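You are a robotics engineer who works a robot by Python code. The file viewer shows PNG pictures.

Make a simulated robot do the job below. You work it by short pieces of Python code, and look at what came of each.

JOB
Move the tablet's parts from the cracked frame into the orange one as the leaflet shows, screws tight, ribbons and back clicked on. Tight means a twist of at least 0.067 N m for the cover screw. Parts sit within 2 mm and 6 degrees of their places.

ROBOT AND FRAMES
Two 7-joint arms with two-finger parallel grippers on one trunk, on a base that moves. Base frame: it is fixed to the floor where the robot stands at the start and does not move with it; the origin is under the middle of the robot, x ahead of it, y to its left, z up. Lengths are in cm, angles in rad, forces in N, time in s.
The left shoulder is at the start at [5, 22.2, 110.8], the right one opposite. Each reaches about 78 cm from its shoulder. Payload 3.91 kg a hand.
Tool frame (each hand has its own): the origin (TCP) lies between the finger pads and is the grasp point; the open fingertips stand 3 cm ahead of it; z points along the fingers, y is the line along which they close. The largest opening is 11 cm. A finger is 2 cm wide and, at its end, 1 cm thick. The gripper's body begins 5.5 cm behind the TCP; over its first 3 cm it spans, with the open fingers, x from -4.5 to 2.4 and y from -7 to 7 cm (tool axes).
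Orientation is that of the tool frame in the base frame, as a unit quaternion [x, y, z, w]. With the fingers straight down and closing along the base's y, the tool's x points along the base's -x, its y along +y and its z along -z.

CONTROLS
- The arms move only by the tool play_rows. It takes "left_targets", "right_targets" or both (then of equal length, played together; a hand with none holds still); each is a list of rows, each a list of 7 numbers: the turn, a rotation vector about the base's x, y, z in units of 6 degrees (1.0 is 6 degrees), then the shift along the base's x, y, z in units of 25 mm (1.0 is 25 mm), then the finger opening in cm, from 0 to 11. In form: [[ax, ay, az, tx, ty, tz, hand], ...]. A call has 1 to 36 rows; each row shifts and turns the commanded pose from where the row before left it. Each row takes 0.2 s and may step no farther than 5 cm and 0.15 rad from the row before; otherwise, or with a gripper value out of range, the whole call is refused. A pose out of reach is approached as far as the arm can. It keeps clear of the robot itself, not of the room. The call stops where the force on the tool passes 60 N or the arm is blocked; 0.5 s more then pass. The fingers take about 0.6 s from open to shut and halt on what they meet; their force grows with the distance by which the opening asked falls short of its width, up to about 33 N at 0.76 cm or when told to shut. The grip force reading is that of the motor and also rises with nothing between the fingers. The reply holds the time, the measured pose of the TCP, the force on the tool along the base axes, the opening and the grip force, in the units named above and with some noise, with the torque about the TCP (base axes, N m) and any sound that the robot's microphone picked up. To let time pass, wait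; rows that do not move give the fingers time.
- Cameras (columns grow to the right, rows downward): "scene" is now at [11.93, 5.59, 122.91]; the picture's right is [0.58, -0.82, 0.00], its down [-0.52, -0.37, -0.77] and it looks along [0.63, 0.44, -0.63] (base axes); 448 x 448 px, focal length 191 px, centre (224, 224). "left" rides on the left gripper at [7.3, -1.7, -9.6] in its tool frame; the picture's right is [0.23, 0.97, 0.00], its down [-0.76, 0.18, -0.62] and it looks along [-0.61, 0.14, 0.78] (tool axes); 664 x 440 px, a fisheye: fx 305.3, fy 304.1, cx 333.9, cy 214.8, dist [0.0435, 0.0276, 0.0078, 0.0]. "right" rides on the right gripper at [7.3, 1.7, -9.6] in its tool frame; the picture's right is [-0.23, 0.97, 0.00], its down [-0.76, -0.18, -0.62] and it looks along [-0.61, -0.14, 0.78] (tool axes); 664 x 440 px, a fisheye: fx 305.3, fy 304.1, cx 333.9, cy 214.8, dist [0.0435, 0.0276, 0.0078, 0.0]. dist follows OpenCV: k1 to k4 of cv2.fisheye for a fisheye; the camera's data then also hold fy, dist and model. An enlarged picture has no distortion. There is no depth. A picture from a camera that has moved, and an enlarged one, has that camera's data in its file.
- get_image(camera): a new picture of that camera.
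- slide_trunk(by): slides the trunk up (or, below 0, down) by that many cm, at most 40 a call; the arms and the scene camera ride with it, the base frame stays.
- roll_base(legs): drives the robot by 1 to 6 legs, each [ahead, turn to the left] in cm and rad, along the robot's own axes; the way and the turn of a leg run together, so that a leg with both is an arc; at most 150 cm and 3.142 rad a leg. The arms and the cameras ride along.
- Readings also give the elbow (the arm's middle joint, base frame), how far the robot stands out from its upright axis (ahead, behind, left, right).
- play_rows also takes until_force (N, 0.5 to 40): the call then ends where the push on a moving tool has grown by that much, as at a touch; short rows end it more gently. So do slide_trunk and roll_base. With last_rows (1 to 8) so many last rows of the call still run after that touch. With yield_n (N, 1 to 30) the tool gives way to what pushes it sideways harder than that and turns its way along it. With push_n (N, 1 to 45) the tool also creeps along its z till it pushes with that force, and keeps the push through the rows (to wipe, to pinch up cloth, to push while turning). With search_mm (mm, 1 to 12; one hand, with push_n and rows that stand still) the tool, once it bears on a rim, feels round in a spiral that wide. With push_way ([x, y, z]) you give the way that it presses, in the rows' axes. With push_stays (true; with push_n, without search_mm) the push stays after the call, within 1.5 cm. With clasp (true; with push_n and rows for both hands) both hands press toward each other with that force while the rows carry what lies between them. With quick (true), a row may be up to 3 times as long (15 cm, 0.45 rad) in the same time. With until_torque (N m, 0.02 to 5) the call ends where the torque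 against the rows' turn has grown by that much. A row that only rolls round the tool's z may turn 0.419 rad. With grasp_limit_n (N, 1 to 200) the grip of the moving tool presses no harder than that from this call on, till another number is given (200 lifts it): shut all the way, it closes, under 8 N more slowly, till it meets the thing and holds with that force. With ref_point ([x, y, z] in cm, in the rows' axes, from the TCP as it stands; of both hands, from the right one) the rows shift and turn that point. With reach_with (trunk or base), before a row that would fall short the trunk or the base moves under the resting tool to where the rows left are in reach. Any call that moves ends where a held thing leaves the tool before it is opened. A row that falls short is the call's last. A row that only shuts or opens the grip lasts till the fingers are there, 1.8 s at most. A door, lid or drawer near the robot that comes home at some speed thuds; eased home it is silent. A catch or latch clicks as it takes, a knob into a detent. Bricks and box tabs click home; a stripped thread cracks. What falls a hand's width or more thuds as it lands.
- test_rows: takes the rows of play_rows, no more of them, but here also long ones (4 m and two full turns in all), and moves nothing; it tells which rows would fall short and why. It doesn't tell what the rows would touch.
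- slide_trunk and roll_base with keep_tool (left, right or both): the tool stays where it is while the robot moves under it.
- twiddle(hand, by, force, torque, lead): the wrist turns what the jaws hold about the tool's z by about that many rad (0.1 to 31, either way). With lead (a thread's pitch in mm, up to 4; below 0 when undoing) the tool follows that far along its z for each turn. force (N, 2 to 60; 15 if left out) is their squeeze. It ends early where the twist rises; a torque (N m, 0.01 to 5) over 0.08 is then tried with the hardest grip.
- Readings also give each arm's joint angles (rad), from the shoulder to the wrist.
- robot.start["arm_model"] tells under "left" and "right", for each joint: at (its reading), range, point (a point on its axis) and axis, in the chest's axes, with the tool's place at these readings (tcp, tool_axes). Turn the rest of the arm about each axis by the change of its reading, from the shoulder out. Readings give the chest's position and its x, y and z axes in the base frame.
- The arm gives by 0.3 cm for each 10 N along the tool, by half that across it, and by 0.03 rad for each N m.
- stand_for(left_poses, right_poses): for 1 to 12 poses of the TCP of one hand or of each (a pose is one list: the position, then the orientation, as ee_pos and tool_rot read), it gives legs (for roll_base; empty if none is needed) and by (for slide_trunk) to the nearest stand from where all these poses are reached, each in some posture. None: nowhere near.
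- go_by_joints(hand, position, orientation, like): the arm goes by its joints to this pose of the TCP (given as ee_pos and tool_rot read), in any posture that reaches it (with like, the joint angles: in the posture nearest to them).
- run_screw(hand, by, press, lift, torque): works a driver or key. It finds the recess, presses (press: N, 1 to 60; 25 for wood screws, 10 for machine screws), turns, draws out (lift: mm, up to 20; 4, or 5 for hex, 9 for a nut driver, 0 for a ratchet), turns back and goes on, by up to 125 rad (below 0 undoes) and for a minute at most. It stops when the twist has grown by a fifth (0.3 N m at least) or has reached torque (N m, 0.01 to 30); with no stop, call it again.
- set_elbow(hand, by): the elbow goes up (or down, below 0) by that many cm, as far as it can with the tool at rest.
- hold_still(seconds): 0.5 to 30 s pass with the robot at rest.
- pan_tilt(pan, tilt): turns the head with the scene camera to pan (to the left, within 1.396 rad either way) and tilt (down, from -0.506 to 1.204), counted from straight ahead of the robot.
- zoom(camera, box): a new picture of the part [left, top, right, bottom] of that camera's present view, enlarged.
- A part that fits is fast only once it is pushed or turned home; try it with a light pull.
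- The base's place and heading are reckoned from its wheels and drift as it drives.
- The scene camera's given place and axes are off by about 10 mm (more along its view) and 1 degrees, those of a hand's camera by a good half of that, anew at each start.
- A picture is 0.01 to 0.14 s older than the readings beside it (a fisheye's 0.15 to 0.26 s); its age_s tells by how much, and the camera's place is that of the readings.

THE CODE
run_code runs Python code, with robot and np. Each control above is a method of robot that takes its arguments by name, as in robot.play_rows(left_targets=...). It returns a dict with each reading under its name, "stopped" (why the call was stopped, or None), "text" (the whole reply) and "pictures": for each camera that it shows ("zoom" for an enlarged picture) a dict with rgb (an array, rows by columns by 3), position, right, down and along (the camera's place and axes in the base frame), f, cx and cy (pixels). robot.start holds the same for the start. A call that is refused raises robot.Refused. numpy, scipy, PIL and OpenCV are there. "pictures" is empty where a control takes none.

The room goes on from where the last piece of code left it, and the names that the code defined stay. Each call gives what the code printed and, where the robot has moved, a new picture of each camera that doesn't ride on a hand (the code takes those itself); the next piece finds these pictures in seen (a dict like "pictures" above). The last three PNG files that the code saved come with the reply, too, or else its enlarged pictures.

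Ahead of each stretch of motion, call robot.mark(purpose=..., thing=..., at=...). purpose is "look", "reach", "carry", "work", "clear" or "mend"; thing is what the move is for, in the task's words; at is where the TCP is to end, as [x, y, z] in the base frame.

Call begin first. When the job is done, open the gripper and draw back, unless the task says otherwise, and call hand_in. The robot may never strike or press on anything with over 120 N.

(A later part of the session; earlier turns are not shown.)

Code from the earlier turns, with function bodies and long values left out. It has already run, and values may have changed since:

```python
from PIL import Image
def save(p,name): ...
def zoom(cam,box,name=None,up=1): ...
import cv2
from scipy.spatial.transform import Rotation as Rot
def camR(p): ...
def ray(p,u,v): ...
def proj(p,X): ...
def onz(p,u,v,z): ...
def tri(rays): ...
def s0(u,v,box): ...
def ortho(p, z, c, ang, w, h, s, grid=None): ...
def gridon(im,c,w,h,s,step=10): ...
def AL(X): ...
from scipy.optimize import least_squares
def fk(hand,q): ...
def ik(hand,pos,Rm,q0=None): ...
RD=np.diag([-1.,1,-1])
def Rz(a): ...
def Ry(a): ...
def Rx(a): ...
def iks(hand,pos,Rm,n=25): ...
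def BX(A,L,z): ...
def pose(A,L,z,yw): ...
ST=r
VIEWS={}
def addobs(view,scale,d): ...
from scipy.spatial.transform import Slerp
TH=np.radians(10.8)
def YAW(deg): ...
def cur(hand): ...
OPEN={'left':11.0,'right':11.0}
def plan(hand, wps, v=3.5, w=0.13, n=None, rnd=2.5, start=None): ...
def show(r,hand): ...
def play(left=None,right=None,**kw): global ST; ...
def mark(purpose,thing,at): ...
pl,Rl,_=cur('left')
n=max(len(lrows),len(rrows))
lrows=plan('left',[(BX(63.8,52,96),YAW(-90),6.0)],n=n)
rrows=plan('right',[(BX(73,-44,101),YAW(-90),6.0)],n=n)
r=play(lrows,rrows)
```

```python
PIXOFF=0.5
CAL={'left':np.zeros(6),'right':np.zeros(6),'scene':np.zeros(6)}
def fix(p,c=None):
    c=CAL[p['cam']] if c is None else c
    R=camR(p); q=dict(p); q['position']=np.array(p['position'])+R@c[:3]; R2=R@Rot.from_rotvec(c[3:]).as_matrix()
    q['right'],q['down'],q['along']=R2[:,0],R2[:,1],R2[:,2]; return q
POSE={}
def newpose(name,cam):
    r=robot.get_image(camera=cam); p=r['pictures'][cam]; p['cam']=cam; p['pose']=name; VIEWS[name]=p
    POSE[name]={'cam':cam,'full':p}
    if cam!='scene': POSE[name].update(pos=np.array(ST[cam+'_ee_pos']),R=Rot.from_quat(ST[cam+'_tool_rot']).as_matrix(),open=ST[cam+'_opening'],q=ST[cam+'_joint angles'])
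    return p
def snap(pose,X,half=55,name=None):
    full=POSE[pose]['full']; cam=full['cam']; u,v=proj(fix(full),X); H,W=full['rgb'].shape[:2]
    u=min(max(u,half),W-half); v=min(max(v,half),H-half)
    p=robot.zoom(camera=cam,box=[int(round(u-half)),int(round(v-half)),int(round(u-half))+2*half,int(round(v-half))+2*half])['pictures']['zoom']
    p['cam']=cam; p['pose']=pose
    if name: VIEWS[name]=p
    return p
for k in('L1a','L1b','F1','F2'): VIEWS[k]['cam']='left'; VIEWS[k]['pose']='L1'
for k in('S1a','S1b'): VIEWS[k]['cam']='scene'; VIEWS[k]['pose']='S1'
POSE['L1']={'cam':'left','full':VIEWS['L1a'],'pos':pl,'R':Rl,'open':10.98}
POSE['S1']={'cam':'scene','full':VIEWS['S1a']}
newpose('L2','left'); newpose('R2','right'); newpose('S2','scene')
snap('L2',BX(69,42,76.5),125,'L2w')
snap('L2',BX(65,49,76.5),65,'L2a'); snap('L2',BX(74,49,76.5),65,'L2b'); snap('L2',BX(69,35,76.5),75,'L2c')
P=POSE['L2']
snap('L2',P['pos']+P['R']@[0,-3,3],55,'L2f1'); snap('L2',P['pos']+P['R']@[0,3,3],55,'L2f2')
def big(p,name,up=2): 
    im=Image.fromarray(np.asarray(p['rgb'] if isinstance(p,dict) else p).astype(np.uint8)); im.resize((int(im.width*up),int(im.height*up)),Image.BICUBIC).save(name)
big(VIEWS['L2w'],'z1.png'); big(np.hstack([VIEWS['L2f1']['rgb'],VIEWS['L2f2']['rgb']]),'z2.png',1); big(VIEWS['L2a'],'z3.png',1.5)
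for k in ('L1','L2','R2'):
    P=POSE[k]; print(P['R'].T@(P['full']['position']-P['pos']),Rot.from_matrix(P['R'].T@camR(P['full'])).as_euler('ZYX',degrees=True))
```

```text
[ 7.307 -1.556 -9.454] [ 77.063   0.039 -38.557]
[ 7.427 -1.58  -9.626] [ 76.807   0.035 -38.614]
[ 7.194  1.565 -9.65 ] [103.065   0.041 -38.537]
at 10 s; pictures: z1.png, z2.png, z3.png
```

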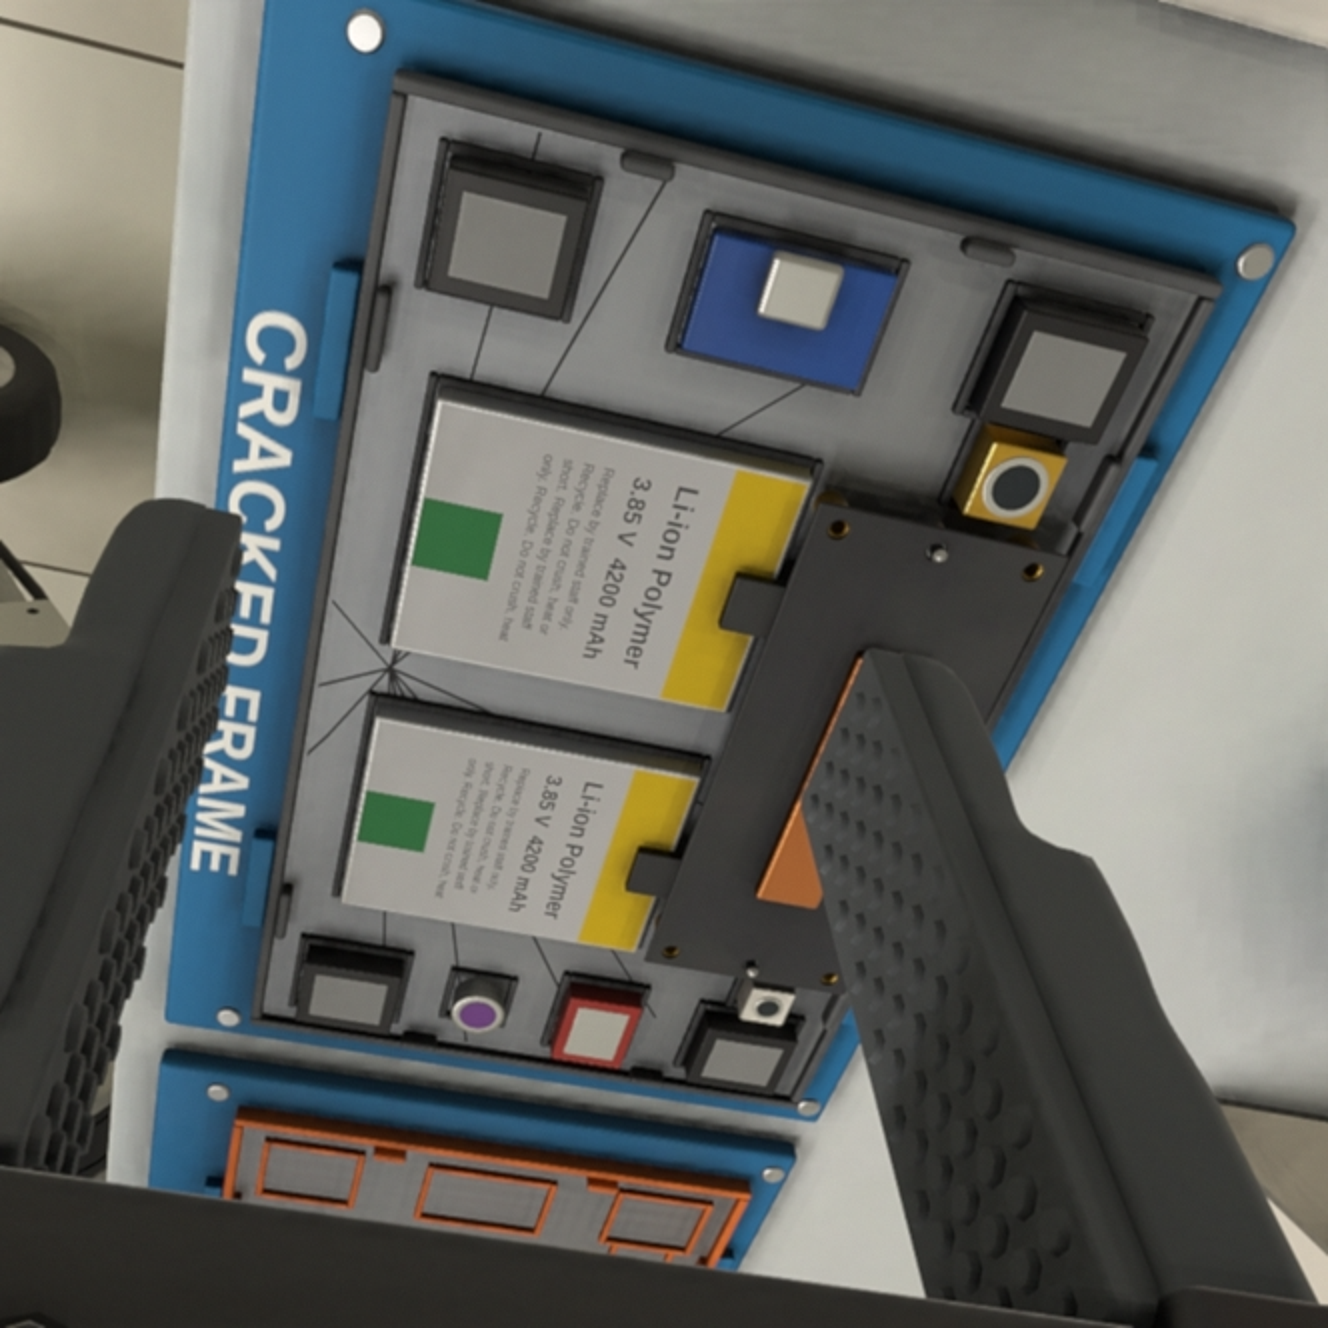

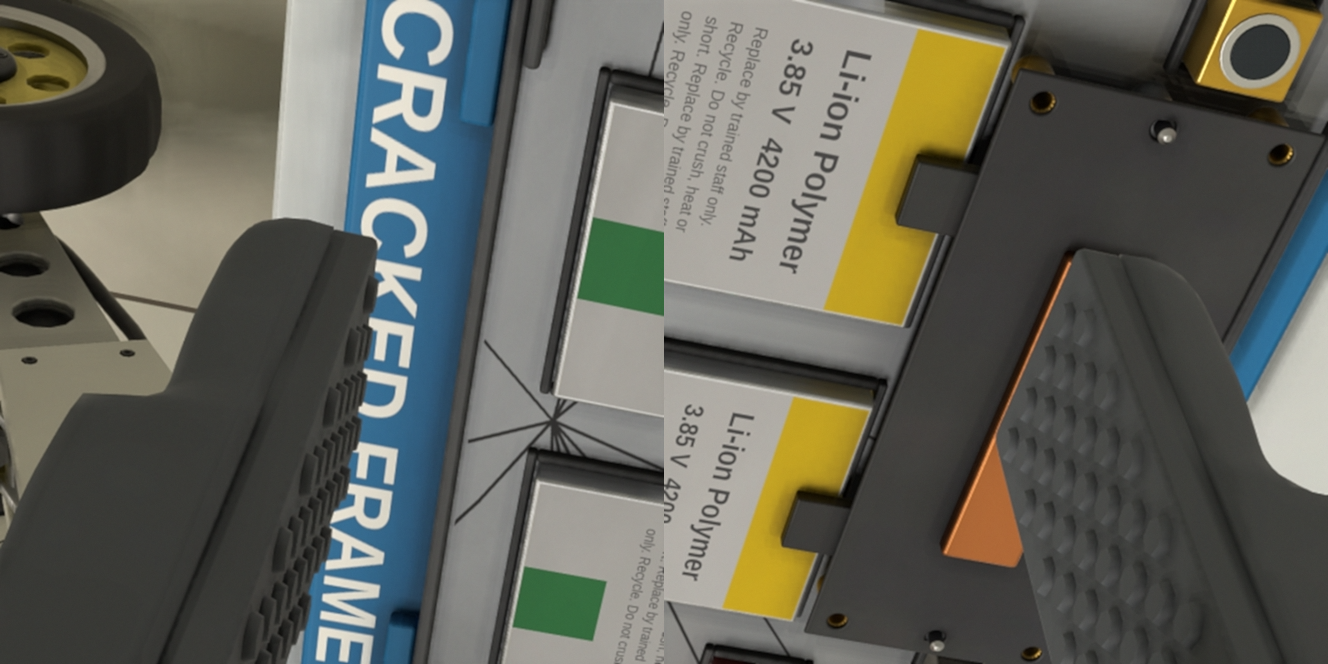

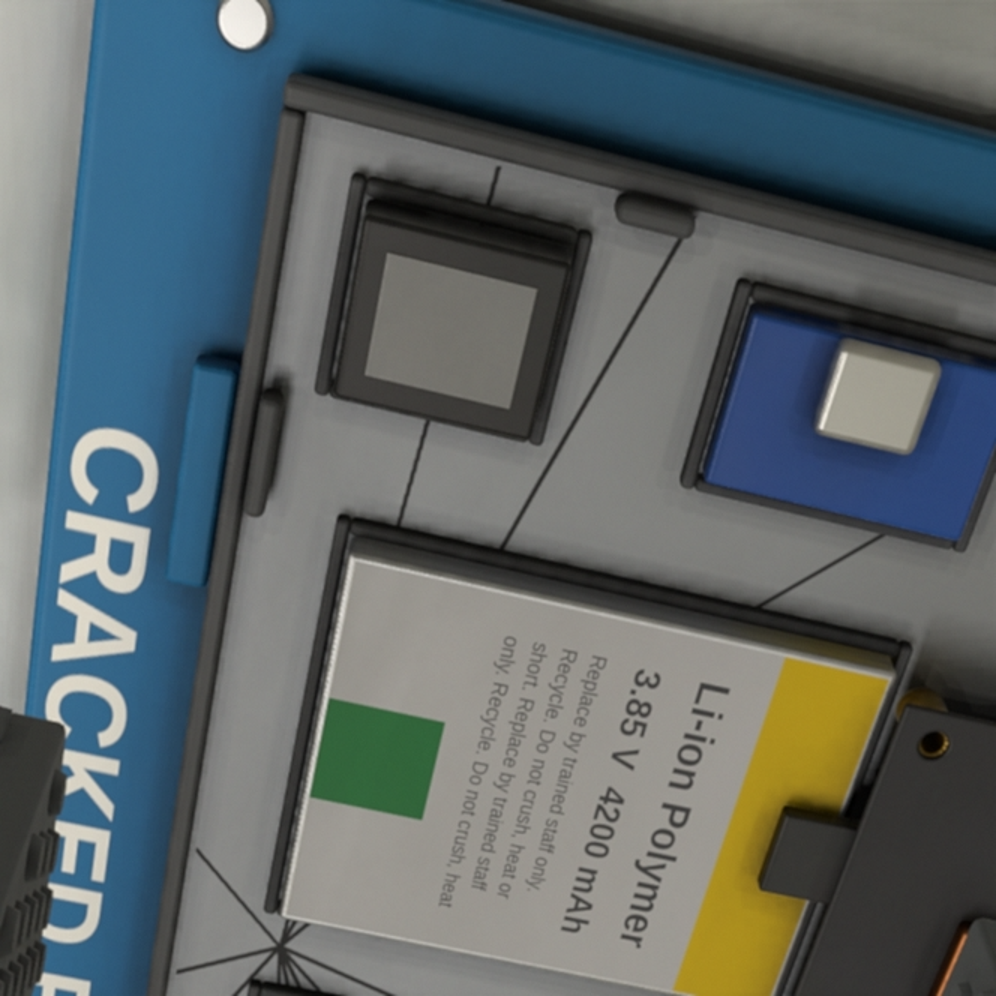

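```python
from scipy import ndimage as ndi
PT={}; PSZ={}
def o2w(u,w,c=(60.5,55),z=76.5): return np.array([c[0],c[1],z])+Rz(0.207)@np.array([-(w-528)/44,-(u-660)/44,0])
for nm,u,w,sz in [('spNL',226,795,1.4),('spFL',237,288,1.4),('spFR',1139,307,1.4),('spNR',1128,814,1.4),('gL',503,790,1.2),('gR',851,797,1.2),('pur',1126,653,0.8),('red',1130,502,1.3),('goldlens',337,287,0.8),('whlens',1038,303,0.5),('oNL',119,937,0.6),('oNR',1229,962,0.6),('oFL',135,167,0.6),('oFR',1247,190,0.6)]:
    PT[nm]=o2w(u,w); PSZ[nm]=sz
for nm,u,w in [('nNL',69,961),('nNR',1182,985),('nFL',86,190),('nFR',1200,213)]:
    PT[nm]=o2w(u,w,(66.5,26)); PSZ[nm]=0.6
def blob(p,X,sz,tol=None,dbg=None):
    pf=fix(p); s=60/sz; w=2*sz*1.25
    u,v=proj(pf,X); H,W=p['rgb'].shape[:2]; rad=p['f']*sz*0.9/np.linalg.norm(X-pf['position'])
    if not(rad<u<W-rad and rad<v<H-rad): return None
    im=ortho(pf,X[2],X,TH,w,w,s); f=cv2.GaussianBlur(im.astype(np.float32),(0,0),1.5); n=im.shape[0]; c=n//2
    col=np.median(f[c-5:c+6,c-5:c+6].reshape(-1,3),0); d=np.linalg.norm(f-col,axis=2)
    t=tol or 25
    for it in range(2):
        lab,_=ndi.label(d<t); m=ndi.binary_fill_holes(lab==lab[c,c])
        if lab[c,c]==0: return None
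        ring=ndi.binary_dilation(m,iterations=7)&~ndi.binary_dilation(m,iterations=3)
        if ring.sum()==0: return None
        if it==0: t=max(12,0.5*np.percentile(d[ring],25))
    if m[0].any() or m[-1].any() or m[:,0].any() or m[:,-1].any(): return None
    vv,uu=ndi.center_of_mass(m)
    Y=X+Rz(TH)@np.array([-(vv-n/2)/s,-(uu-n/2)/s,0])
    if dbg is not None:
        im=im.copy(); im[m&~ndi.binary_erosion(m)]=(255,0,255); dbg.append(cv2.resize(im,(120,120),interpolation=cv2.INTER_AREA))
    return proj(pf,Y),m.sum()/s/s
def sheet(L,name,nc=10):
    if not L: return
    h,w=L[0].shape[:2]; L=L+[np.zeros_like(L[0])]*((-len(L))%nc)
    Image.fromarray(np.vstack([np.hstack(L[i:i+nc]) for i in range(0,len(L),nc)])).save(name)
OBS=[]
dbg=[]
def measure(view,names,dbg,seed=None):
    for nm in names:
        X=PT[nm] if seed is None else onz(fix(VIEWS[view]),*seed[nm],PT[nm][2])
        b=blob(VIEWS[view],X,PSZ[nm],dbg=dbg)
        if b is None: print('miss',view,nm); continue
        cv2.putText(dbg[-1],view+' '+nm,(1,10),0,0.38,(255,255,0),1)
        OBS[:]=[o for o in OBS if not(o[0]==view and o[1]==nm)]; OBS.append((view,nm,*b[0]))
measure('L1a',[k for k in PT if k[0]!='n'],dbg)
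measure('L1b',[k for k in PT if k[0]=='n'],dbg)
sd={'spNL':(507,246),'spFL':(1063,379),'spFR':(740,1067),'spNR':(347,1000),'gL':(457,539),'gR':(396,821),'pur':(477,1014),'red':(597,1036),'goldlens':(1017,486),'whlens':(768,1008),'oNL':(364,32),'oNR':(229,1017),'oFL':(1254,262),'oFR':(808,1108),'nNL':(218,1092),'nFL':(773,1175)}
measure('L2w',list(sd),dbg,{k:(a/2,b/2) for k,(a,b) in sd.items()})
sd={'spNL':(201,383),'spFL':(459,199),'spFR':(899,437),'spNR':(650,664),'gL':(335,459),'gR':(506,567),'pur':(729,585),'red':(805,518),'goldlens':(504,220),'whlens':(842,404),'oNL':(85,430),'oNR':(646,803),'oFR':(1024,439),'nNL':(731,861),'nFL':(1106,481)}
measure('S1a',list(sd),dbg,{k:(a/2.5,b/2.5) for k,(a,b) in sd.items()})
sheet(dbg,'z1.png')
```

```text
miss S1a nFL
at 10 s; pictures: z1.png
```

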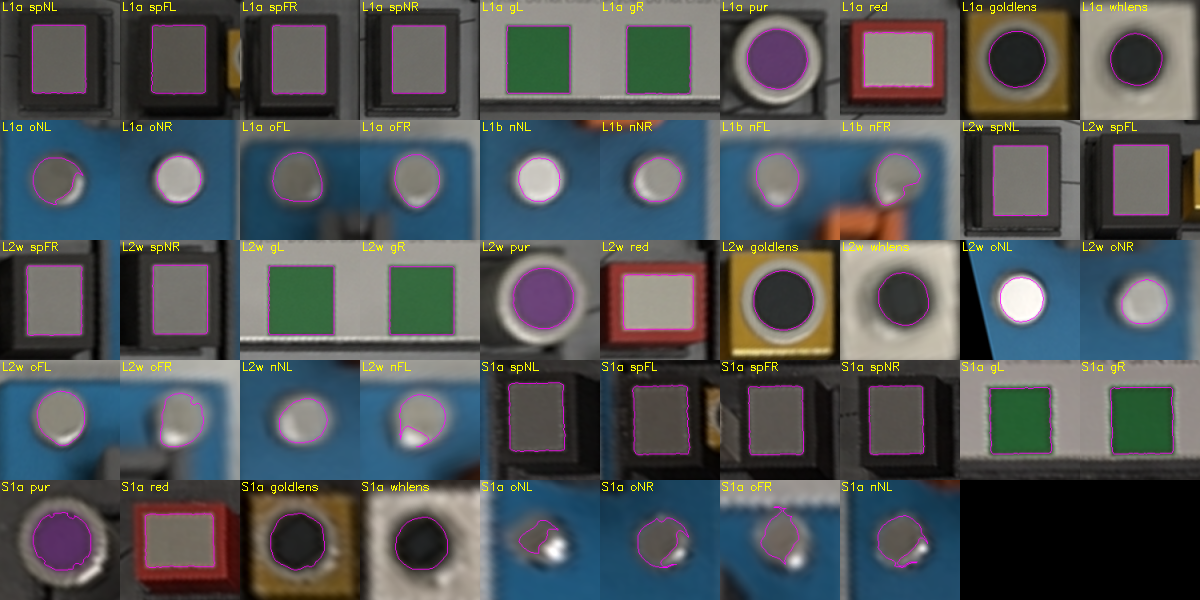

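```python
TN={'left':np.array([7.3,-1.67,-9.6]),'right':np.array([7.3,1.67,-9.6])}
RN={'left':Rot.from_euler('ZYX',[76.88,0,-38.58],degrees=True).as_matrix(),'right':Rot.from_euler('ZYX',[103.12,0,-38.58],degrees=True).as_matrix()}
def toolof(p):
    R=camR(p)@RN[p['cam']].T; return np.array(p['position'])-R@TN[p['cam']],R
FOBS=[('F1',1,-1,818/1.5,272/1.5),('F1',-1,-1,821/1.5,555/1.5),('F2',1,1,262/1.5,166/1.5),('F2',-1,1,128/1.5,398/1.5),('L2f1',1,-1,377,240),('L2f2',1,1,412,250),('L2f2',-1,1,333,443)]
GROUPS=[['spNL','spFL','spFR','spNR'],['gL','gR'],['oNL','oNR','oFL','oFR','nNL','nNR','nFL','nFR']]
PN={}; FB={'left':0.0,'right':0.0}; EXTRA=[]
def fixp(p):
    q=fix(p); d=PN.get(p['pose'])
    if d is not None:
        q['position']=q['position']+d[:3]; R=Rot.from_rotvec(d[3:]).as_matrix()
        for k in('right','down','along'): q[k]=R@q[k]
    return q
def BA(sp=0.03,sr=0.0007,verbose=True):
    names=sorted({o[1] for o in OBS}); poses=sorted({VIEWS[o[0]]['pose'] for o in OBS}); cams=['left','right','scene']
    x0=np.r_[np.concatenate([CAL[c] for c in cams]),np.concatenate([PT[n] for n in names]),np.zeros(6*len(poses)),FB['left'],FB['right']]
    ni={n:i for i,n in enumerate(names)}; pi={n:i for i,n in enumerate(poses)}
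    views=sorted({o[0] for o in OBS}); byv={v:[o for o in OBS if o[0]==v] for v in views}
    base={v:(np.array(VIEWS[v]['position']),camR(VIEWS[v])) for v in set(views)|{f[0] for f in FOBS}}
    def un(x): return {c:x[6*i:6*i+6] for i,c in enumerate(cams)},x[18:18+3*len(names)].reshape(-1,3),x[18+3*len(names):-2].reshape(-1,6),{'left':x[-2],'right':x[-1]}
    def f(x,rep=False):
        C,X,D,fb=un(x); res=[]; RC={c:Rot.from_rotvec(C[c][3:]).as_matrix() for c in cams}
        for v in views:
            p=VIEWS[v]; o,R=base[v]; d=D[pi[p['pose']]]; o2=o+R@C[p['cam']][:3]+d[:3]; R2=Rot.from_rotvec(d[3:]).as_matrix()@R@RC[p['cam']]
            c=(X[[ni[o_[1]] for o_ in byv[v]]]-o2)@R2; uv=np.array([o_[2:4] for o_ in byv[v]])
            e=(c[:,:2]/c[:,2:]-(uv-[p['cx'],p['cy']])/p['f'])*c[:,2:]
            sg=np.array([0.03 if o_[1][0] in 'on' else 0.008 for o_ in byv[v]])*(2.5 if p['cam']=='scene' else 1)
            res.append((e/sg[:,None]).ravel())
            if rep: print(v,'rms mm',(10*np.sqrt((e**2).mean())).round(2),'max',byv[v][int(np.abs(e).max(1).argmax())][1],(10*np.abs(e).max()).round(2))
        for v,sx,sy,u,w in FOBS:
            p=VIEWS[v]; h=p['cam']; Xf=np.array([sx*0.98,sy*(POSE[p['pose']]['open']/2+fb[h]),3.0])
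            c=(Xf-TN[h]-RN[h]@C[h][:3])@(RN[h]@RC[h]); e=(c[:2]/c[2]-(np.array([u,w])-[p['cx'],p['cy']])/p['f'])*c[2]; res.append(e/0.025)
            if rep: print('  finger',v,sx,sy,(10*e).round(2))
        for g in GROUPS:
            z=np.array([X[ni[n],2] for n in g if n in ni])
            if len(z)>1: res.append((z-z.mean())/0.01)
        for fn in EXTRA: res.append(np.atleast_1d(fn({n:X[ni[n]] for n in names})))
        for c in cams: res.append(C[c]/(np.array([.4,.4,.6,.008,.008,.008])*(1.8 if c=='scene' else 1)))
        res.append((D/np.array([sp]*3+[sr]*3)).ravel()); res.append(np.array(list(fb.values()))/0.1)
        res.append(((X-np.array([PT[n] for n in names]))/20).ravel())
        return np.concatenate(res)
    s=least_squares(f,x0,loss='soft_l1',f_scale=2.0,x_scale='jac'); C,X,D,fb=un(s.x)
    for c in cams: CAL[c]=C[c].copy()
    for n in names: PT[n]=X[ni[n]].copy()
    for n in poses: PN[n]=D[pi[n]].copy()
    FB.update(fb)
    if verbose:
        f(s.x,True); sd=np.sqrt(np.diag(np.linalg.inv(s.jac.T@s.jac))); Cs,Xs,_,fs=un(sd)
        for c in cams: print(c,CAL[c].round(4),'+-',Cs[c].round(4))
        print('fb',fb,'cost',s.cost)
        for n in poses: print(n,PN[n][:3].round(3),np.degrees(PN[n][3:]).round(3))
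        for n in names: print(n,AL(PT[n]).round(3),Xs[ni[n]].round(3))
OBS[:]=[o for o in OBS if not(o[0]=='S1a' and o[1] in('oNL','oFR'))]
BA()
```

```text
L1a rms mm 0.06 max oNL 0.2
L1b rms mm 0.07 max nFL 0.17
L2w rms mm 0.07 max oNL 0.2
S1a rms mm 0.1 max nNL 0.29
  finger F1 1 -1 [-0.14  0.08]
  finger F1 -1 -1 [-0.01 -0.03]
  finger F2 1 1 [ 0.04 -0.14]
  finger F2 -1 1 [-0.03  0.18]
  finger L2f1 1 -1 [0.16 0.04]
  finger L2f2 1 1 [ 0.27 -0.17]
  finger L2f2 -1 1 [-0.21 -0.06]
left [-0.162 -0.199  0.65   0.001  0.     0.001] +- [0.027 0.02  0.07  0.001 0.002 0.002]
right [ 0. -0. -0. -0. -0. -0.] +- [0.4   0.4   0.6   0.008 0.008 0.008]
scene [ 0.198 -0.004 -0.2   -0.007  0.004  0.014] +- [0.163 0.14  0.169 0.002 0.002 0.002]
fb {'left': np.float64(0.025354768831149864), 'right': np.float64(0.0)} cost 9.669754786811342
L1 [0.01  0.009 0.01 ] [ 0.009 -0.016  0.055]
L2 [-0.011 -0.009 -0.01 ] [ 0.01   0.006 -0.062]
S1 [ 0. -0.  0.] [-0.     0.001 -0.002]
gL [63.719 45.926 77.9  ] [0.036 0.034 0.092]
gR [63.699 38.373 77.901] [0.043 0.045 0.092]
goldlens [74.416 49.673 78.243] [0.046 0.04  0.097]
nFL [77.445 26.619 76.943] [0.083 0.081 0.105]
nFR [77.393  1.959 76.943] [0.134 0.162 0.105]
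nNL [60.324 26.655 76.942] [0.066 0.08  0.104]
nNR [60.254  1.995 76.943] [0.116 0.165 0.105]
oFL [77.508 54.428 76.943] [0.059 0.053 0.105]
oFR [77.428 29.785 76.942] [0.078 0.074 0.105]
oNL [60.418 54.479 76.944] [0.044 0.043 0.105]
oNR [60.336 29.825 76.943] [0.06  0.072 0.104]
pur [66.919 32.502 78.   ] [0.053 0.058 0.096]
red [70.193 32.483 77.994] [0.056 0.059 0.097]
spFL [74.421 51.854 78.096] [0.046 0.042 0.096]
spFR [74.369 32.379 78.098] [0.062 0.061 0.096]
spNL [63.485 51.882 78.096] [0.035 0.034 0.094]
spNR [63.434 32.408 78.099] [0.052 0.058 0.094]
whlens [74.377 34.568 78.146] [0.059 0.056 0.098]
at 10 s; pictures: none, as the robot has not moved
```

```python
TH=np.radians(10.62)
def T3(obs): 
    X,e=tri([ray(fixp(VIEWS[v]),u/s,w/s) for v,s,u,w in obs]); return AL(X).round(3),np.round(e,3)
print('floor',T3([('L1a',2,686,495),('L2w',2,391.5,674),('S1a',2.5,403,537)]))
print('cover hole NL',T3([('L1a',2,828,907),('L2w',2,837,527)]))
print('cover hole FL',T3([('L1a',2,785,1051),('L2w',2,1032,570)]))
print('cover hole NR',T3([('L1a',2,390,795),('L2w',2,671,951)]))
print('cover hole FR',T3([('L1a',2,372,951),('L2w',2,829,978)]))
print('wall NL outer',T3([('L1a',2,1178,549),('L2a',1.5,286,88)]))
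def omap(p,z,A,L,w,h,s,grid=0.5,marks=(),col=(255,255,0)):
    im=ortho(fixp(p),z,BX(A,L,z),TH,w,h,s); H,W=im.shape[:2]
    if grid:
        for a in np.arange(np.ceil((A-h/2)/grid)*grid,A+h/2,grid):
            v=int(round(H/2-(a-A)*s)); cv2.line(im,(0,v),(8,v),col,1); cv2.putText(im,'%g'%round(a,2),(10,v+4),0,0.38,col,1)
            for l in np.arange(np.ceil((L-w/2)/grid)*grid,L+w/2,grid): cv2.circle(im,(int(round(W/2-(l-L)*s)),v),1,col,-1)
        for l in np.arange(np.ceil((L-w/2)/grid)*grid,L+w/2,grid):
            u=int(round(W/2-(l-L)*s)); cv2.line(im,(u,0),(u,8),col,1); cv2.putText(im,'%g'%round(l,2),(u-12,20),0,0.38,col,1)
    for m in marks:
        a,l,ha,hl=m[:4]; c=m[4] if len(m)>4 else (255,0,255)
        cv2.rectangle(im,(int(round(W/2-(l+hl-L)*s)),int(round(H/2-(a+ha-A)*s))),(int(round(W/2-(l-hl-L)*s)),int(round(H/2-(a-ha-A)*s))),c,1)
    return im
def gam(im,g=0.6): return (255*(np.asarray(im)/255.)**g).astype(np.uint8)
for n in PT: print(n,AL(PT[n]).round(2))
Image.fromarray(np.hstack([gam(omap(VIEWS[v],78.1,63.3,52.1,6,6,100)) for v in('L2a','L1a')])).save('z1.png')
Image.fromarray(omap(VIEWS['L1b'],77.5,68.9,14.5,26,18,52,grid=1)).save('z2.png')
```

```text
floor (array([62.786, 42.339, 77.475]), array([0.047, 0.035, 0.022]))
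cover hole NL (array([71.06, 48.32, 78.27]), array([0.005, 0.005]))
cover hole FL (array([75.367, 48.322, 78.283]), array([0.01, 0.01]))
cover hole NR (array([71.097, 36.368, 78.306]), array([0.002, 0.002]))
cover hole FR (array([75.373, 36.366, 78.306]), array([0.008, 0.008]))
wall NL outer (array([60.867, 54.172, 77.448]), array([0.006, 0.006]))
spNL [63.32 52.08 78.1 ]
spFL [74.26 52.09 78.1 ]
spFR [74.27 32.61 78.1 ]
spNR [63.33 32.61 78.1 ]
gL [63.57 46.13 77.9 ]
gR [63.58 38.57 77.9 ]
pur [66.82 32.71 78.  ]
red [70.09 32.7  77.99]
goldlens [74.26 49.91 78.24]
whlens [74.27 34.8  78.15]
oNL [60.25 54.67 76.94]
oNR [60.24 30.01 76.94]
oFL [77.34 54.67 76.94]
oFR [77.33 30.03 76.94]
nNL [60.24 26.84 76.94]
nNR [60.25  2.18 76.94]
nFL [77.36 26.86 76.94]
nFR [77.39  2.2  76.94]
at 10 s; pictures: z1.png, z2.png
```

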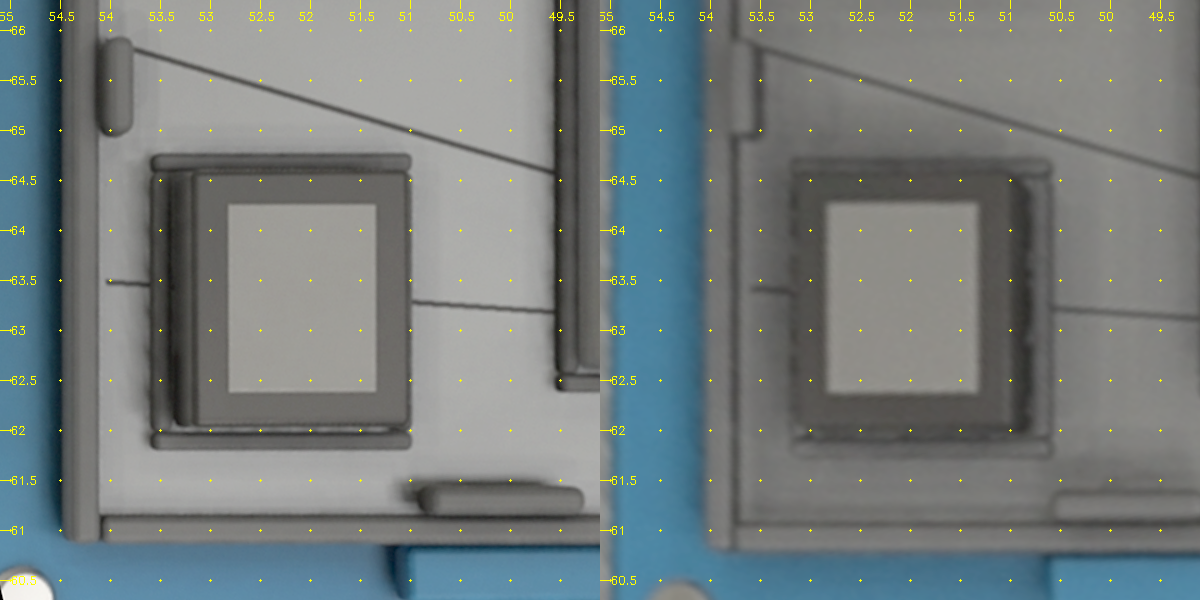

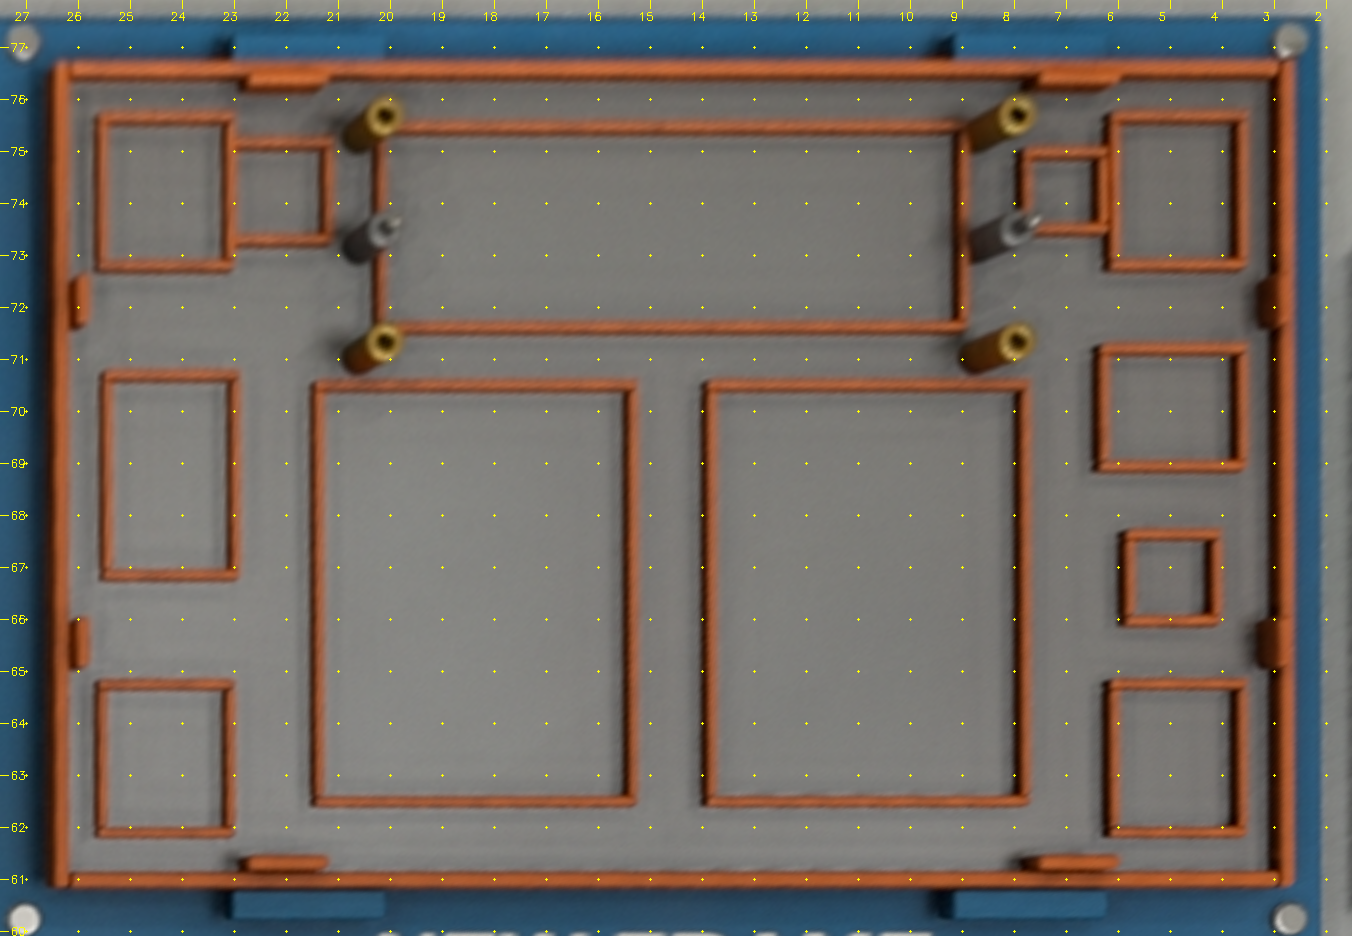

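```python
def truepose(hand):
    p=robot.get_image(camera=hand)['pictures'][hand]; p['cam']=hand; return toolof(p)
def rotstr(R): return np.degrees(Rot.from_matrix(Rz(-TH)@R@RD.T).as_rotvec()).round(2)
def cur(hand):
    p,R=truepose(hand); return p,R,float(ST[hand+'_opening'])
def tp(hand):
    p,R=truepose(hand); print('   true',hand,AL(p).round(3),rotstr(R)); return p,R
p1,R1=toolof(VIEWS['L1a']); p2,R2=toolof(VIEWS['L2'])
print('moved true',p2-p1,'asked',np.array(lrows)[:,3:6].sum(0)*2.5, rotstr(R1),rotstr(R2))
tgt=BX(63.32,52.08,84.2)
mark('reach','near-left speaker',BX(63.32,52.08,80.6))
r=play(plan('left',[(tgt,YAW(-90),3.5)],v=3)); tp('left')
newpose('L3','left'); P=POSE['L3']
snap('L3',BX(66,50,78),150,'L3w'); snap('L3',BX(63.3,52,78.1),70,'L3a'); snap('L3',BX(74,50,78),80,'L3b')
big(VIEWS['L3w'],'z1.png'); big(VIEWS['L3a'],'z2.png',1.5)
```

```text
moved true [ -2.501   8.2   -14.99 ] asked [ -2.634   8.164 -15.14 ] [ 0.02 -0.08  1.26] [  0.13  -0.19 -90.  ]
left t 11.2 AL [63.14 51.79 84.2 ] rot [ -0.09   0.39 -90.16] F [0.2, -0.1, 0.2] T [0.0, 0.0, -0.02] open 3.47 grip 0.0 stop None
   >> left joints allow a turn about the tool's z of: [1.396, -4.538]
   true left [63.011 51.955 84.224] [ -0.13   0.44 -89.94]
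at 11 s; pictures: scene, z1.png, z2.png
```

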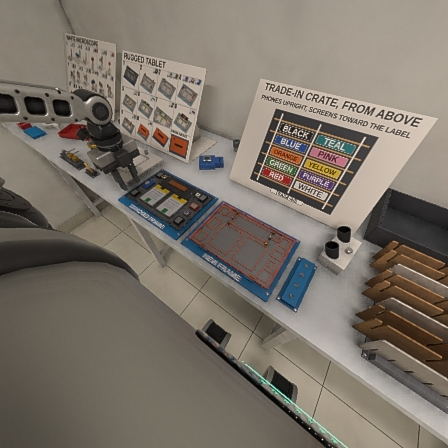

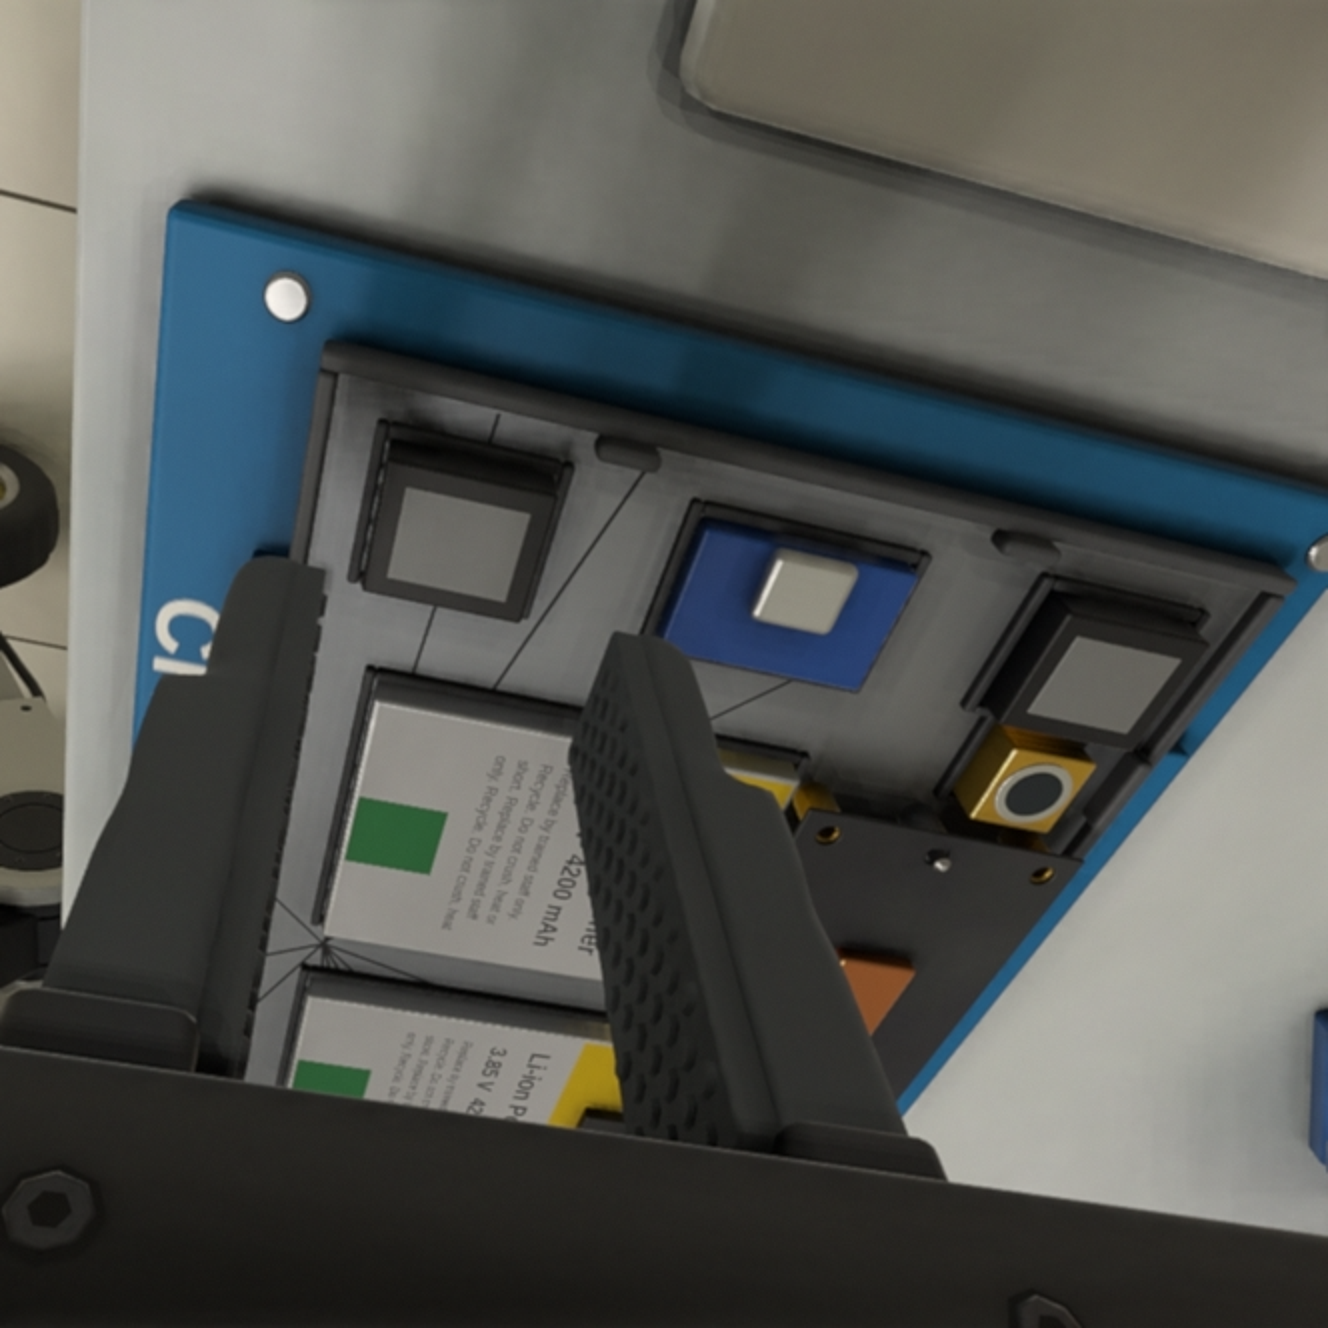

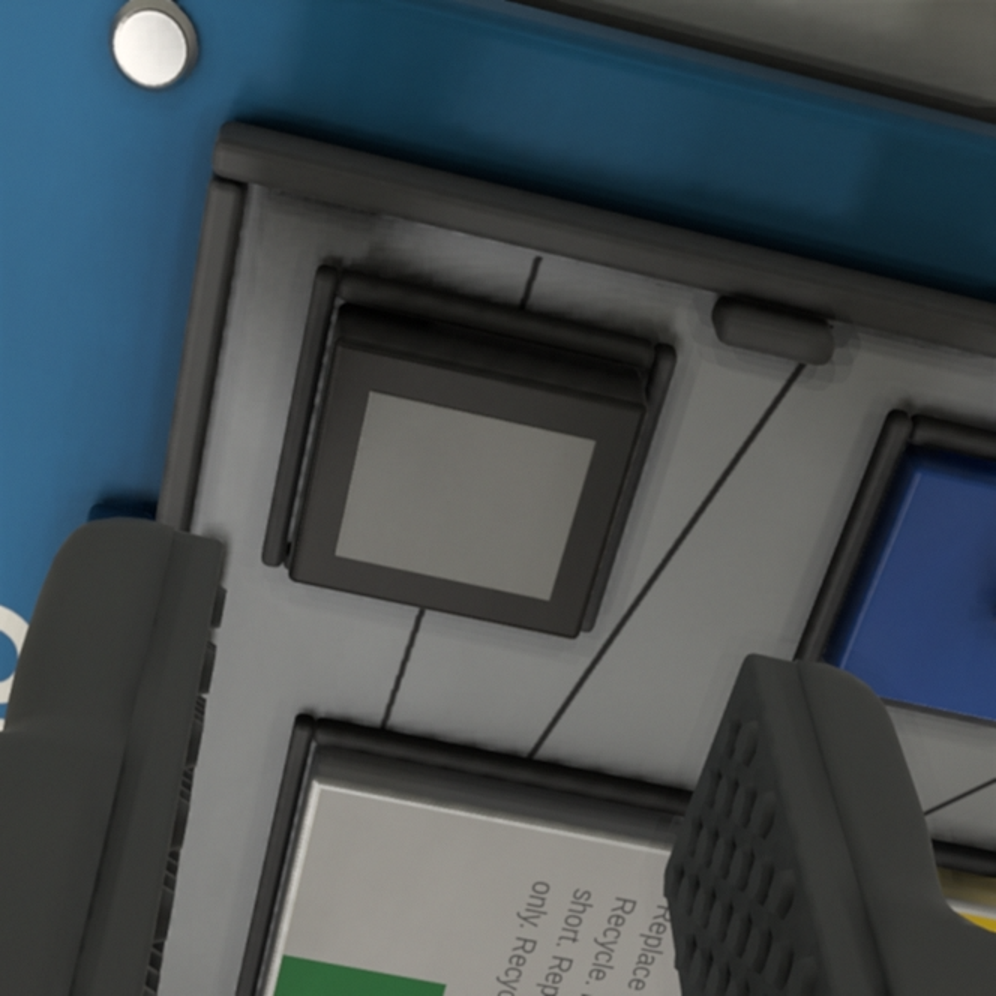

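```python
dbg=[]
measure('L3a',['spNL'],dbg); measure('L3b',['spFL','goldlens'],dbg); measure('L3w',['gL','oNL'],dbg)
FOBS+=[('L3a',1,-1,226/1.5,540/1.5),('L3a',1,1,748/1.5,655/1.5),('L3a',-1,1,664/1.5,873/1.5)]
sheet(dbg,'z1.png'); BA()
print('crack end',T3([('L3a',1.5,540,258),('L2a',1.5,499,168)]))
print('crack junction',T3([('L1a',2,686,495),('L2w',2,391.5,674),('L3w',2,325,948)]))
Image.fromarray(np.hstack([gam(omap(VIEWS[v],77.3,63.3,52.1,6,6,100)) for v in('L3a','L1a')])).save('z2.png')
```

```text
miss L3b goldlens
L1a rms mm 0.07 max oNL 0.25
L1b rms mm 0.07 max nFL 0.17
L2w rms mm 0.13 max oNL 0.63
L3a rms mm 0.07 max spNL 0.08
L3b rms mm 0.06 max spFL 0.06
L3w rms mm 0.73 max oNL 1.45
S1a rms mm 0.15 max nNL 0.51
  finger F1 1 -1 [0.03 0.1 ]
  finger F1 -1 -1 [ 0.12 -0.24]
  finger F2 1 1 [-0.18 -0.06]
  finger F2 -1 1 [-0.15  0.06]
  finger L2f1 1 -1 [-0.02  0.01]
  finger L2f2 1 1 [ 0.41 -0.05]
  finger L2f2 -1 1 [-0.02 -0.15]
  finger L3a 1 -1 [-0.12  0.18]
  finger L3a 1 1 [ 0.01 -0.1 ]
  finger L3a -1 1 [-0.02  0.51]
left [-0.175 -0.15   0.467  0.002  0.001 -0.   ] +- [0.026 0.018 0.054 0.001 0.002 0.002]
right [ 0. -0. -0.  0. -0.  0.] +- [0.4   0.4   0.6   0.008 0.008 0.008]
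scene [ 0.471  0.237 -0.613 -0.008  0.003  0.013] +- [0.157 0.136 0.145 0.002 0.002 0.002]
fb {'left': np.float64(0.08458243945342854), 'right': np.float64(0.0)} cost 46.424092773039135
L1 [-0.005 -0.015  0.012] [-0.012 -0.001  0.06 ]
L2 [-0.096 -0.029 -0.129] [-0.007  0.06  -0.046]
L3 [0.15  0.058 0.061] [ 0.017 -0.078 -0.005]
S1 [ 0.    -0.001  0.   ] [-0.     0.001 -0.002]
gL [63.467 46.098 77.668] [0.045 0.034 0.078]
gR [63.48  38.474 77.668] [0.048 0.042 0.078]
goldlens [74.246 49.93  78.002] [0.053 0.04  0.083]
nFL [77.417 26.668 76.669] [0.08  0.077 0.089]
nFR [77.486  1.751 76.669] [0.127 0.145 0.089]
nNL [60.128 26.613 76.669] [0.066 0.071 0.089]
nNR [60.175  1.681 76.669] [0.113 0.143 0.089]
oFL [77.351 54.748 76.669] [0.064 0.049 0.089]
oFR [77.384 29.865 76.668] [0.075 0.071 0.089]
oNL [60.081 54.754 76.669] [0.052 0.043 0.089]
oNR [60.125 29.815 76.67 ] [0.061 0.065 0.089]
pur [66.76  32.561 77.757] [0.056 0.053 0.081]
red [70.064 32.557 77.748] [0.058 0.055 0.082]
spFL [74.239 52.133 77.85 ] [0.054 0.04  0.081]
spFR [74.279 32.476 77.854] [0.063 0.058 0.081]
spNL [63.197 52.104 77.862] [0.046 0.032 0.08 ]
spNR [63.241 32.449 77.859] [0.055 0.053 0.08 ]
whlens [74.279 34.683 77.898] [0.06  0.054 0.083]
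crack end (array([63.417, 53.898, 76.953]), array([0.004, 0.004]))
crack junction (array([62.696, 42.227, 77.054]), array([0.033, 0.035, 0.032]))
at 11 s; pictures: z1.png, z2.png
```

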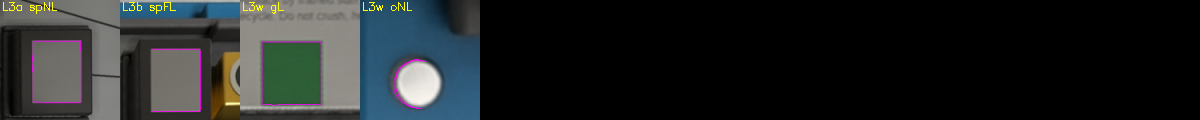

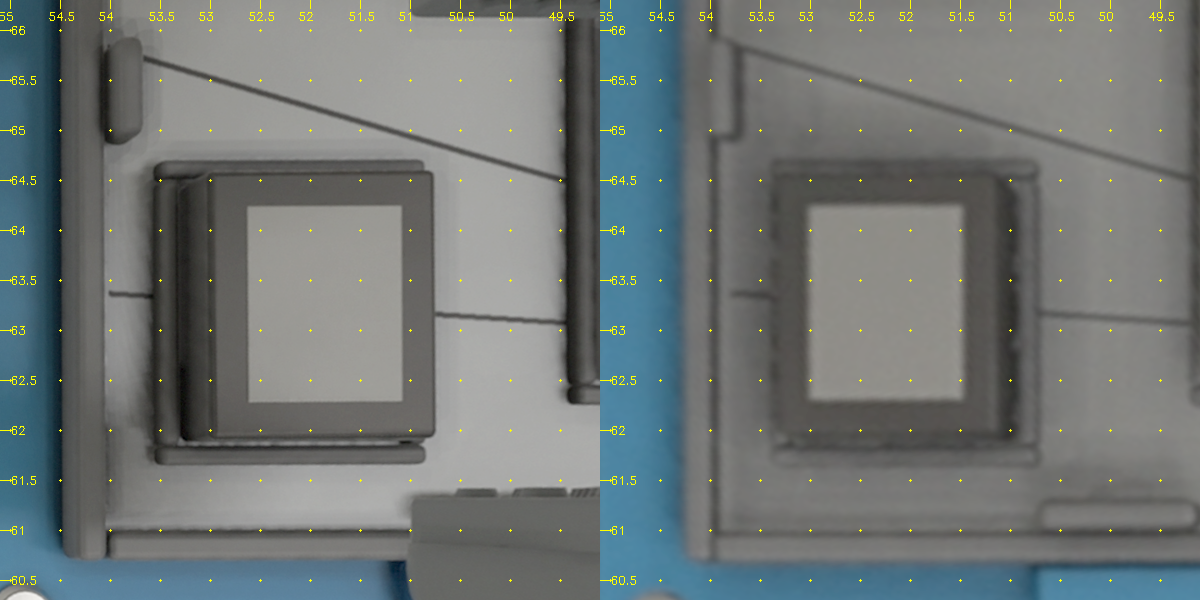

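```python
BA(sp=0.12,sr=0.003)
for i in range(3):
    p=robot.get_image(camera='left'); print(p['pictures']['left']['position'],p['pictures']['left']['along'].round(4), [k for k in p.keys()])
Rc=np.array(ST['chest axes']).T
for k in('L2','L3'):
    P=POSE[k]; pf,Rf,_=fk('left',P['q']); print(k,'fk',AL(np.array([33.0,3.47,110.9])+Rc@pf),rotstr(Rc@Rf),'read',AL(P['pos']),rotstr(P['R']),'cam',AL(toolof(P['full'])[0]),rotstr(toolof(P['full'])[1]))
pf,Rf,_=fk('left',[0.176, 1.988, 0.112, 1.73, 2.033, -1.778, 0.195]); print('L1 fk',AL(np.array([33.0,3.47,110.9])+Rc@pf),rotstr(Rc@Rf),'read',AL(POSE['L1']['pos']),rotstr(POSE['L1']['R']),'cam',AL(p1),rotstr(R1))
print(ST['chest position'],ST['chest axes'])
```

```text
L1a rms mm 0.05 max oNL 0.14
L1b rms mm 0.07 max nFL 0.17
L2w rms mm 0.13 max oNL 0.64
L3a rms mm 0.04 max spNL 0.05
L3b rms mm 0.02 max spFL 0.02
L3w rms mm 0.77 max oNL 1.55
S1a rms mm 0.12 max nNL 0.4
  finger F1 1 -1 [-0.04  0.08]
  finger F1 -1 -1 [ 0.05 -0.19]
  finger F2 1 1 [-0.1 -0.1]
  finger F2 -1 1 [-0.1   0.06]
  finger L2f1 1 -1 [0.02 0.  ]
  finger L2f2 1 1 [ 0.41 -0.09]
  finger L2f2 -1 1 [-0.04 -0.15]
  finger L3a 1 -1 [-0.03  0.18]
  finger L3a 1 1 [-0.02 -0.15]
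  finger L3a -1 1 [-0.08  0.51]
left [-0.189 -0.173  0.514  0.001  0.002  0.   ] +- [0.038 0.033 0.061 0.002 0.003 0.002]
right [ 0.  0. -0.  0.  0.  0.] +- [0.4   0.4   0.6   0.008 0.008 0.008]
scene [ 0.34   0.178 -0.403 -0.007  0.003  0.012] +- [0.267 0.229 0.28  0.004 0.004 0.004]
fb {'left': np.float64(0.0718128546169656), 'right': np.float64(0.0)} cost 21.650984026519833
L1 [-0.012 -0.029 -0.008] [-0.009  0.039  0.101]
L2 [-0.111 -0.025 -0.119] [-0.011  0.09  -0.039]
L3 [0.125 0.067 0.129] [ 0.011 -0.13  -0.033]
S1 [ 0.002 -0.011  0.001] [-0.004  0.019 -0.027]
gL [63.455 46.126 77.763] [0.095 0.088 0.184]
gR [63.472 38.532 77.763] [0.101 0.11  0.184]
goldlens [74.184 49.949 78.112] [0.123 0.088 0.184]
nFL [77.348 26.791 76.787] [0.171 0.164 0.193]
nFR [77.419  2.032 76.787] [0.232 0.313 0.193]
nNL [60.14  26.73  76.787] [0.116 0.169 0.193]
nNR [60.204  1.952 76.787] [0.172 0.322 0.193]
oFL [77.273 54.747 76.787] [0.138 0.099 0.193]
oFR [77.315 29.973 76.786] [0.165 0.149 0.193]
oNL [60.083 54.748 76.786] [0.094 0.086 0.193]
oNR [60.135 29.916 76.787] [0.111 0.153 0.193]
pur [66.739 32.648 77.861] [0.117 0.133 0.185]
red [70.028 32.647 77.856] [0.127 0.133 0.185]
spFL [74.177 52.141 77.963] [0.122 0.089 0.184]
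spFR [74.224 32.568 77.963] [0.143 0.133 0.184]
spNL [63.184 52.112 77.964] [0.093 0.081 0.184]
spNR [63.235 32.535 77.963] [0.109 0.135 0.184]
whlens [74.222 34.766 78.009] [0.139 0.124 0.184]
[49.43 69.52 93.86] [ 0.246 -0.569 -0.785] ['stopped', 'text', 'taken', 'pictures']
[49.43 69.52 93.86] [ 0.246 -0.569 -0.785] ['stopped', 'text', 'taken', 'pictures']
[49.43 69.52 93.86] [ 0.246 -0.569 -0.785] ['stopped', 'text', 'taken', 'pictures']
L2 fk [63.7   52.318 96.172] [  0.15  -0.09 -90.02] read [63.657 52.182 95.97 ] [  0.11  -0.14 -90.07] cam [63.764 52.307 96.001] [  0.13  -0.19 -90.  ]
L3 fk [63.193 51.882 84.358] [ -0.05   0.37 -89.99] read [63.136 51.791 84.2  ] [ -0.09   0.39 -90.16] cam [63.011 51.955 84.224] [ -0.13   0.44 -89.94]
L1 fk [ 64.72   43.72  111.179] [ 0.05 -0.13  1.27] read [ 64.721  43.691 111.14 ] [-0.01 -0.11  1.44] cam [ 64.711  43.787 110.991] [ 0.02 -0.08  1.26]
[32.97, 3.39, 110.81] [[0.9786, 0.2057, 0.0], [-0.2057, 0.9786, 0.0], [0.0, 0.0001, 1.0]]
at 11 s; pictures: none, as the robot has not moved
```

```python
dbg=[]
snap('L3',PT['oNL'],55,'L3c'); snap('L3',PT['gL'],55,'L3d')
for nm,vs in [('spNL',['L3a','L3w']),('oNL',['L3w','L3c']),('gL',['L3w','L3d']),('spFL',['L3w','L3b']),('spNL',['L2a','L2w']),('gL',['L2a','L2w','L2f1']),('spFL',['L2b','L2w'])]:
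    for v in vs:
        b=blob(VIEWS[v],PT[nm],PSZ[nm],dbg=dbg)
        if b is not None: print(nm,v,AL(onz(fixp(VIEWS[v]),*b[0],PT[nm][2])).round(3),round(b[1],3))
sheet([cv2.resize(d,(240,240)) for d in dbg],'z1.png',5)
```

```text
spNL L3a [63.18  52.111 77.964] 2.68
spNL L3w [63.19  52.11  77.964] 2.725
oNL L3w [60.073 54.685 76.786] 0.238
oNL L3c [60.159 54.746 76.786] 0.09
gL L3w [63.458 46.124 77.763] 2.46
gL L3d [63.463 46.126 77.763] 2.54
spFL L3w [74.176 52.142 77.963] 2.82
spFL L3b [74.172 52.15  77.963] 2.775
spNL L2a [63.177 52.111 77.964] 2.803
spNL L2w [63.184 52.107 77.964] 2.831
gL L2a [63.45  46.124 77.763] 2.598
gL L2w [63.458 46.125 77.763] 2.505
spFL L2b [74.175 52.134 77.963] 2.852
spFL L2w [74.178 52.14  77.963] 2.875
at 11 s; pictures: z1.png
```

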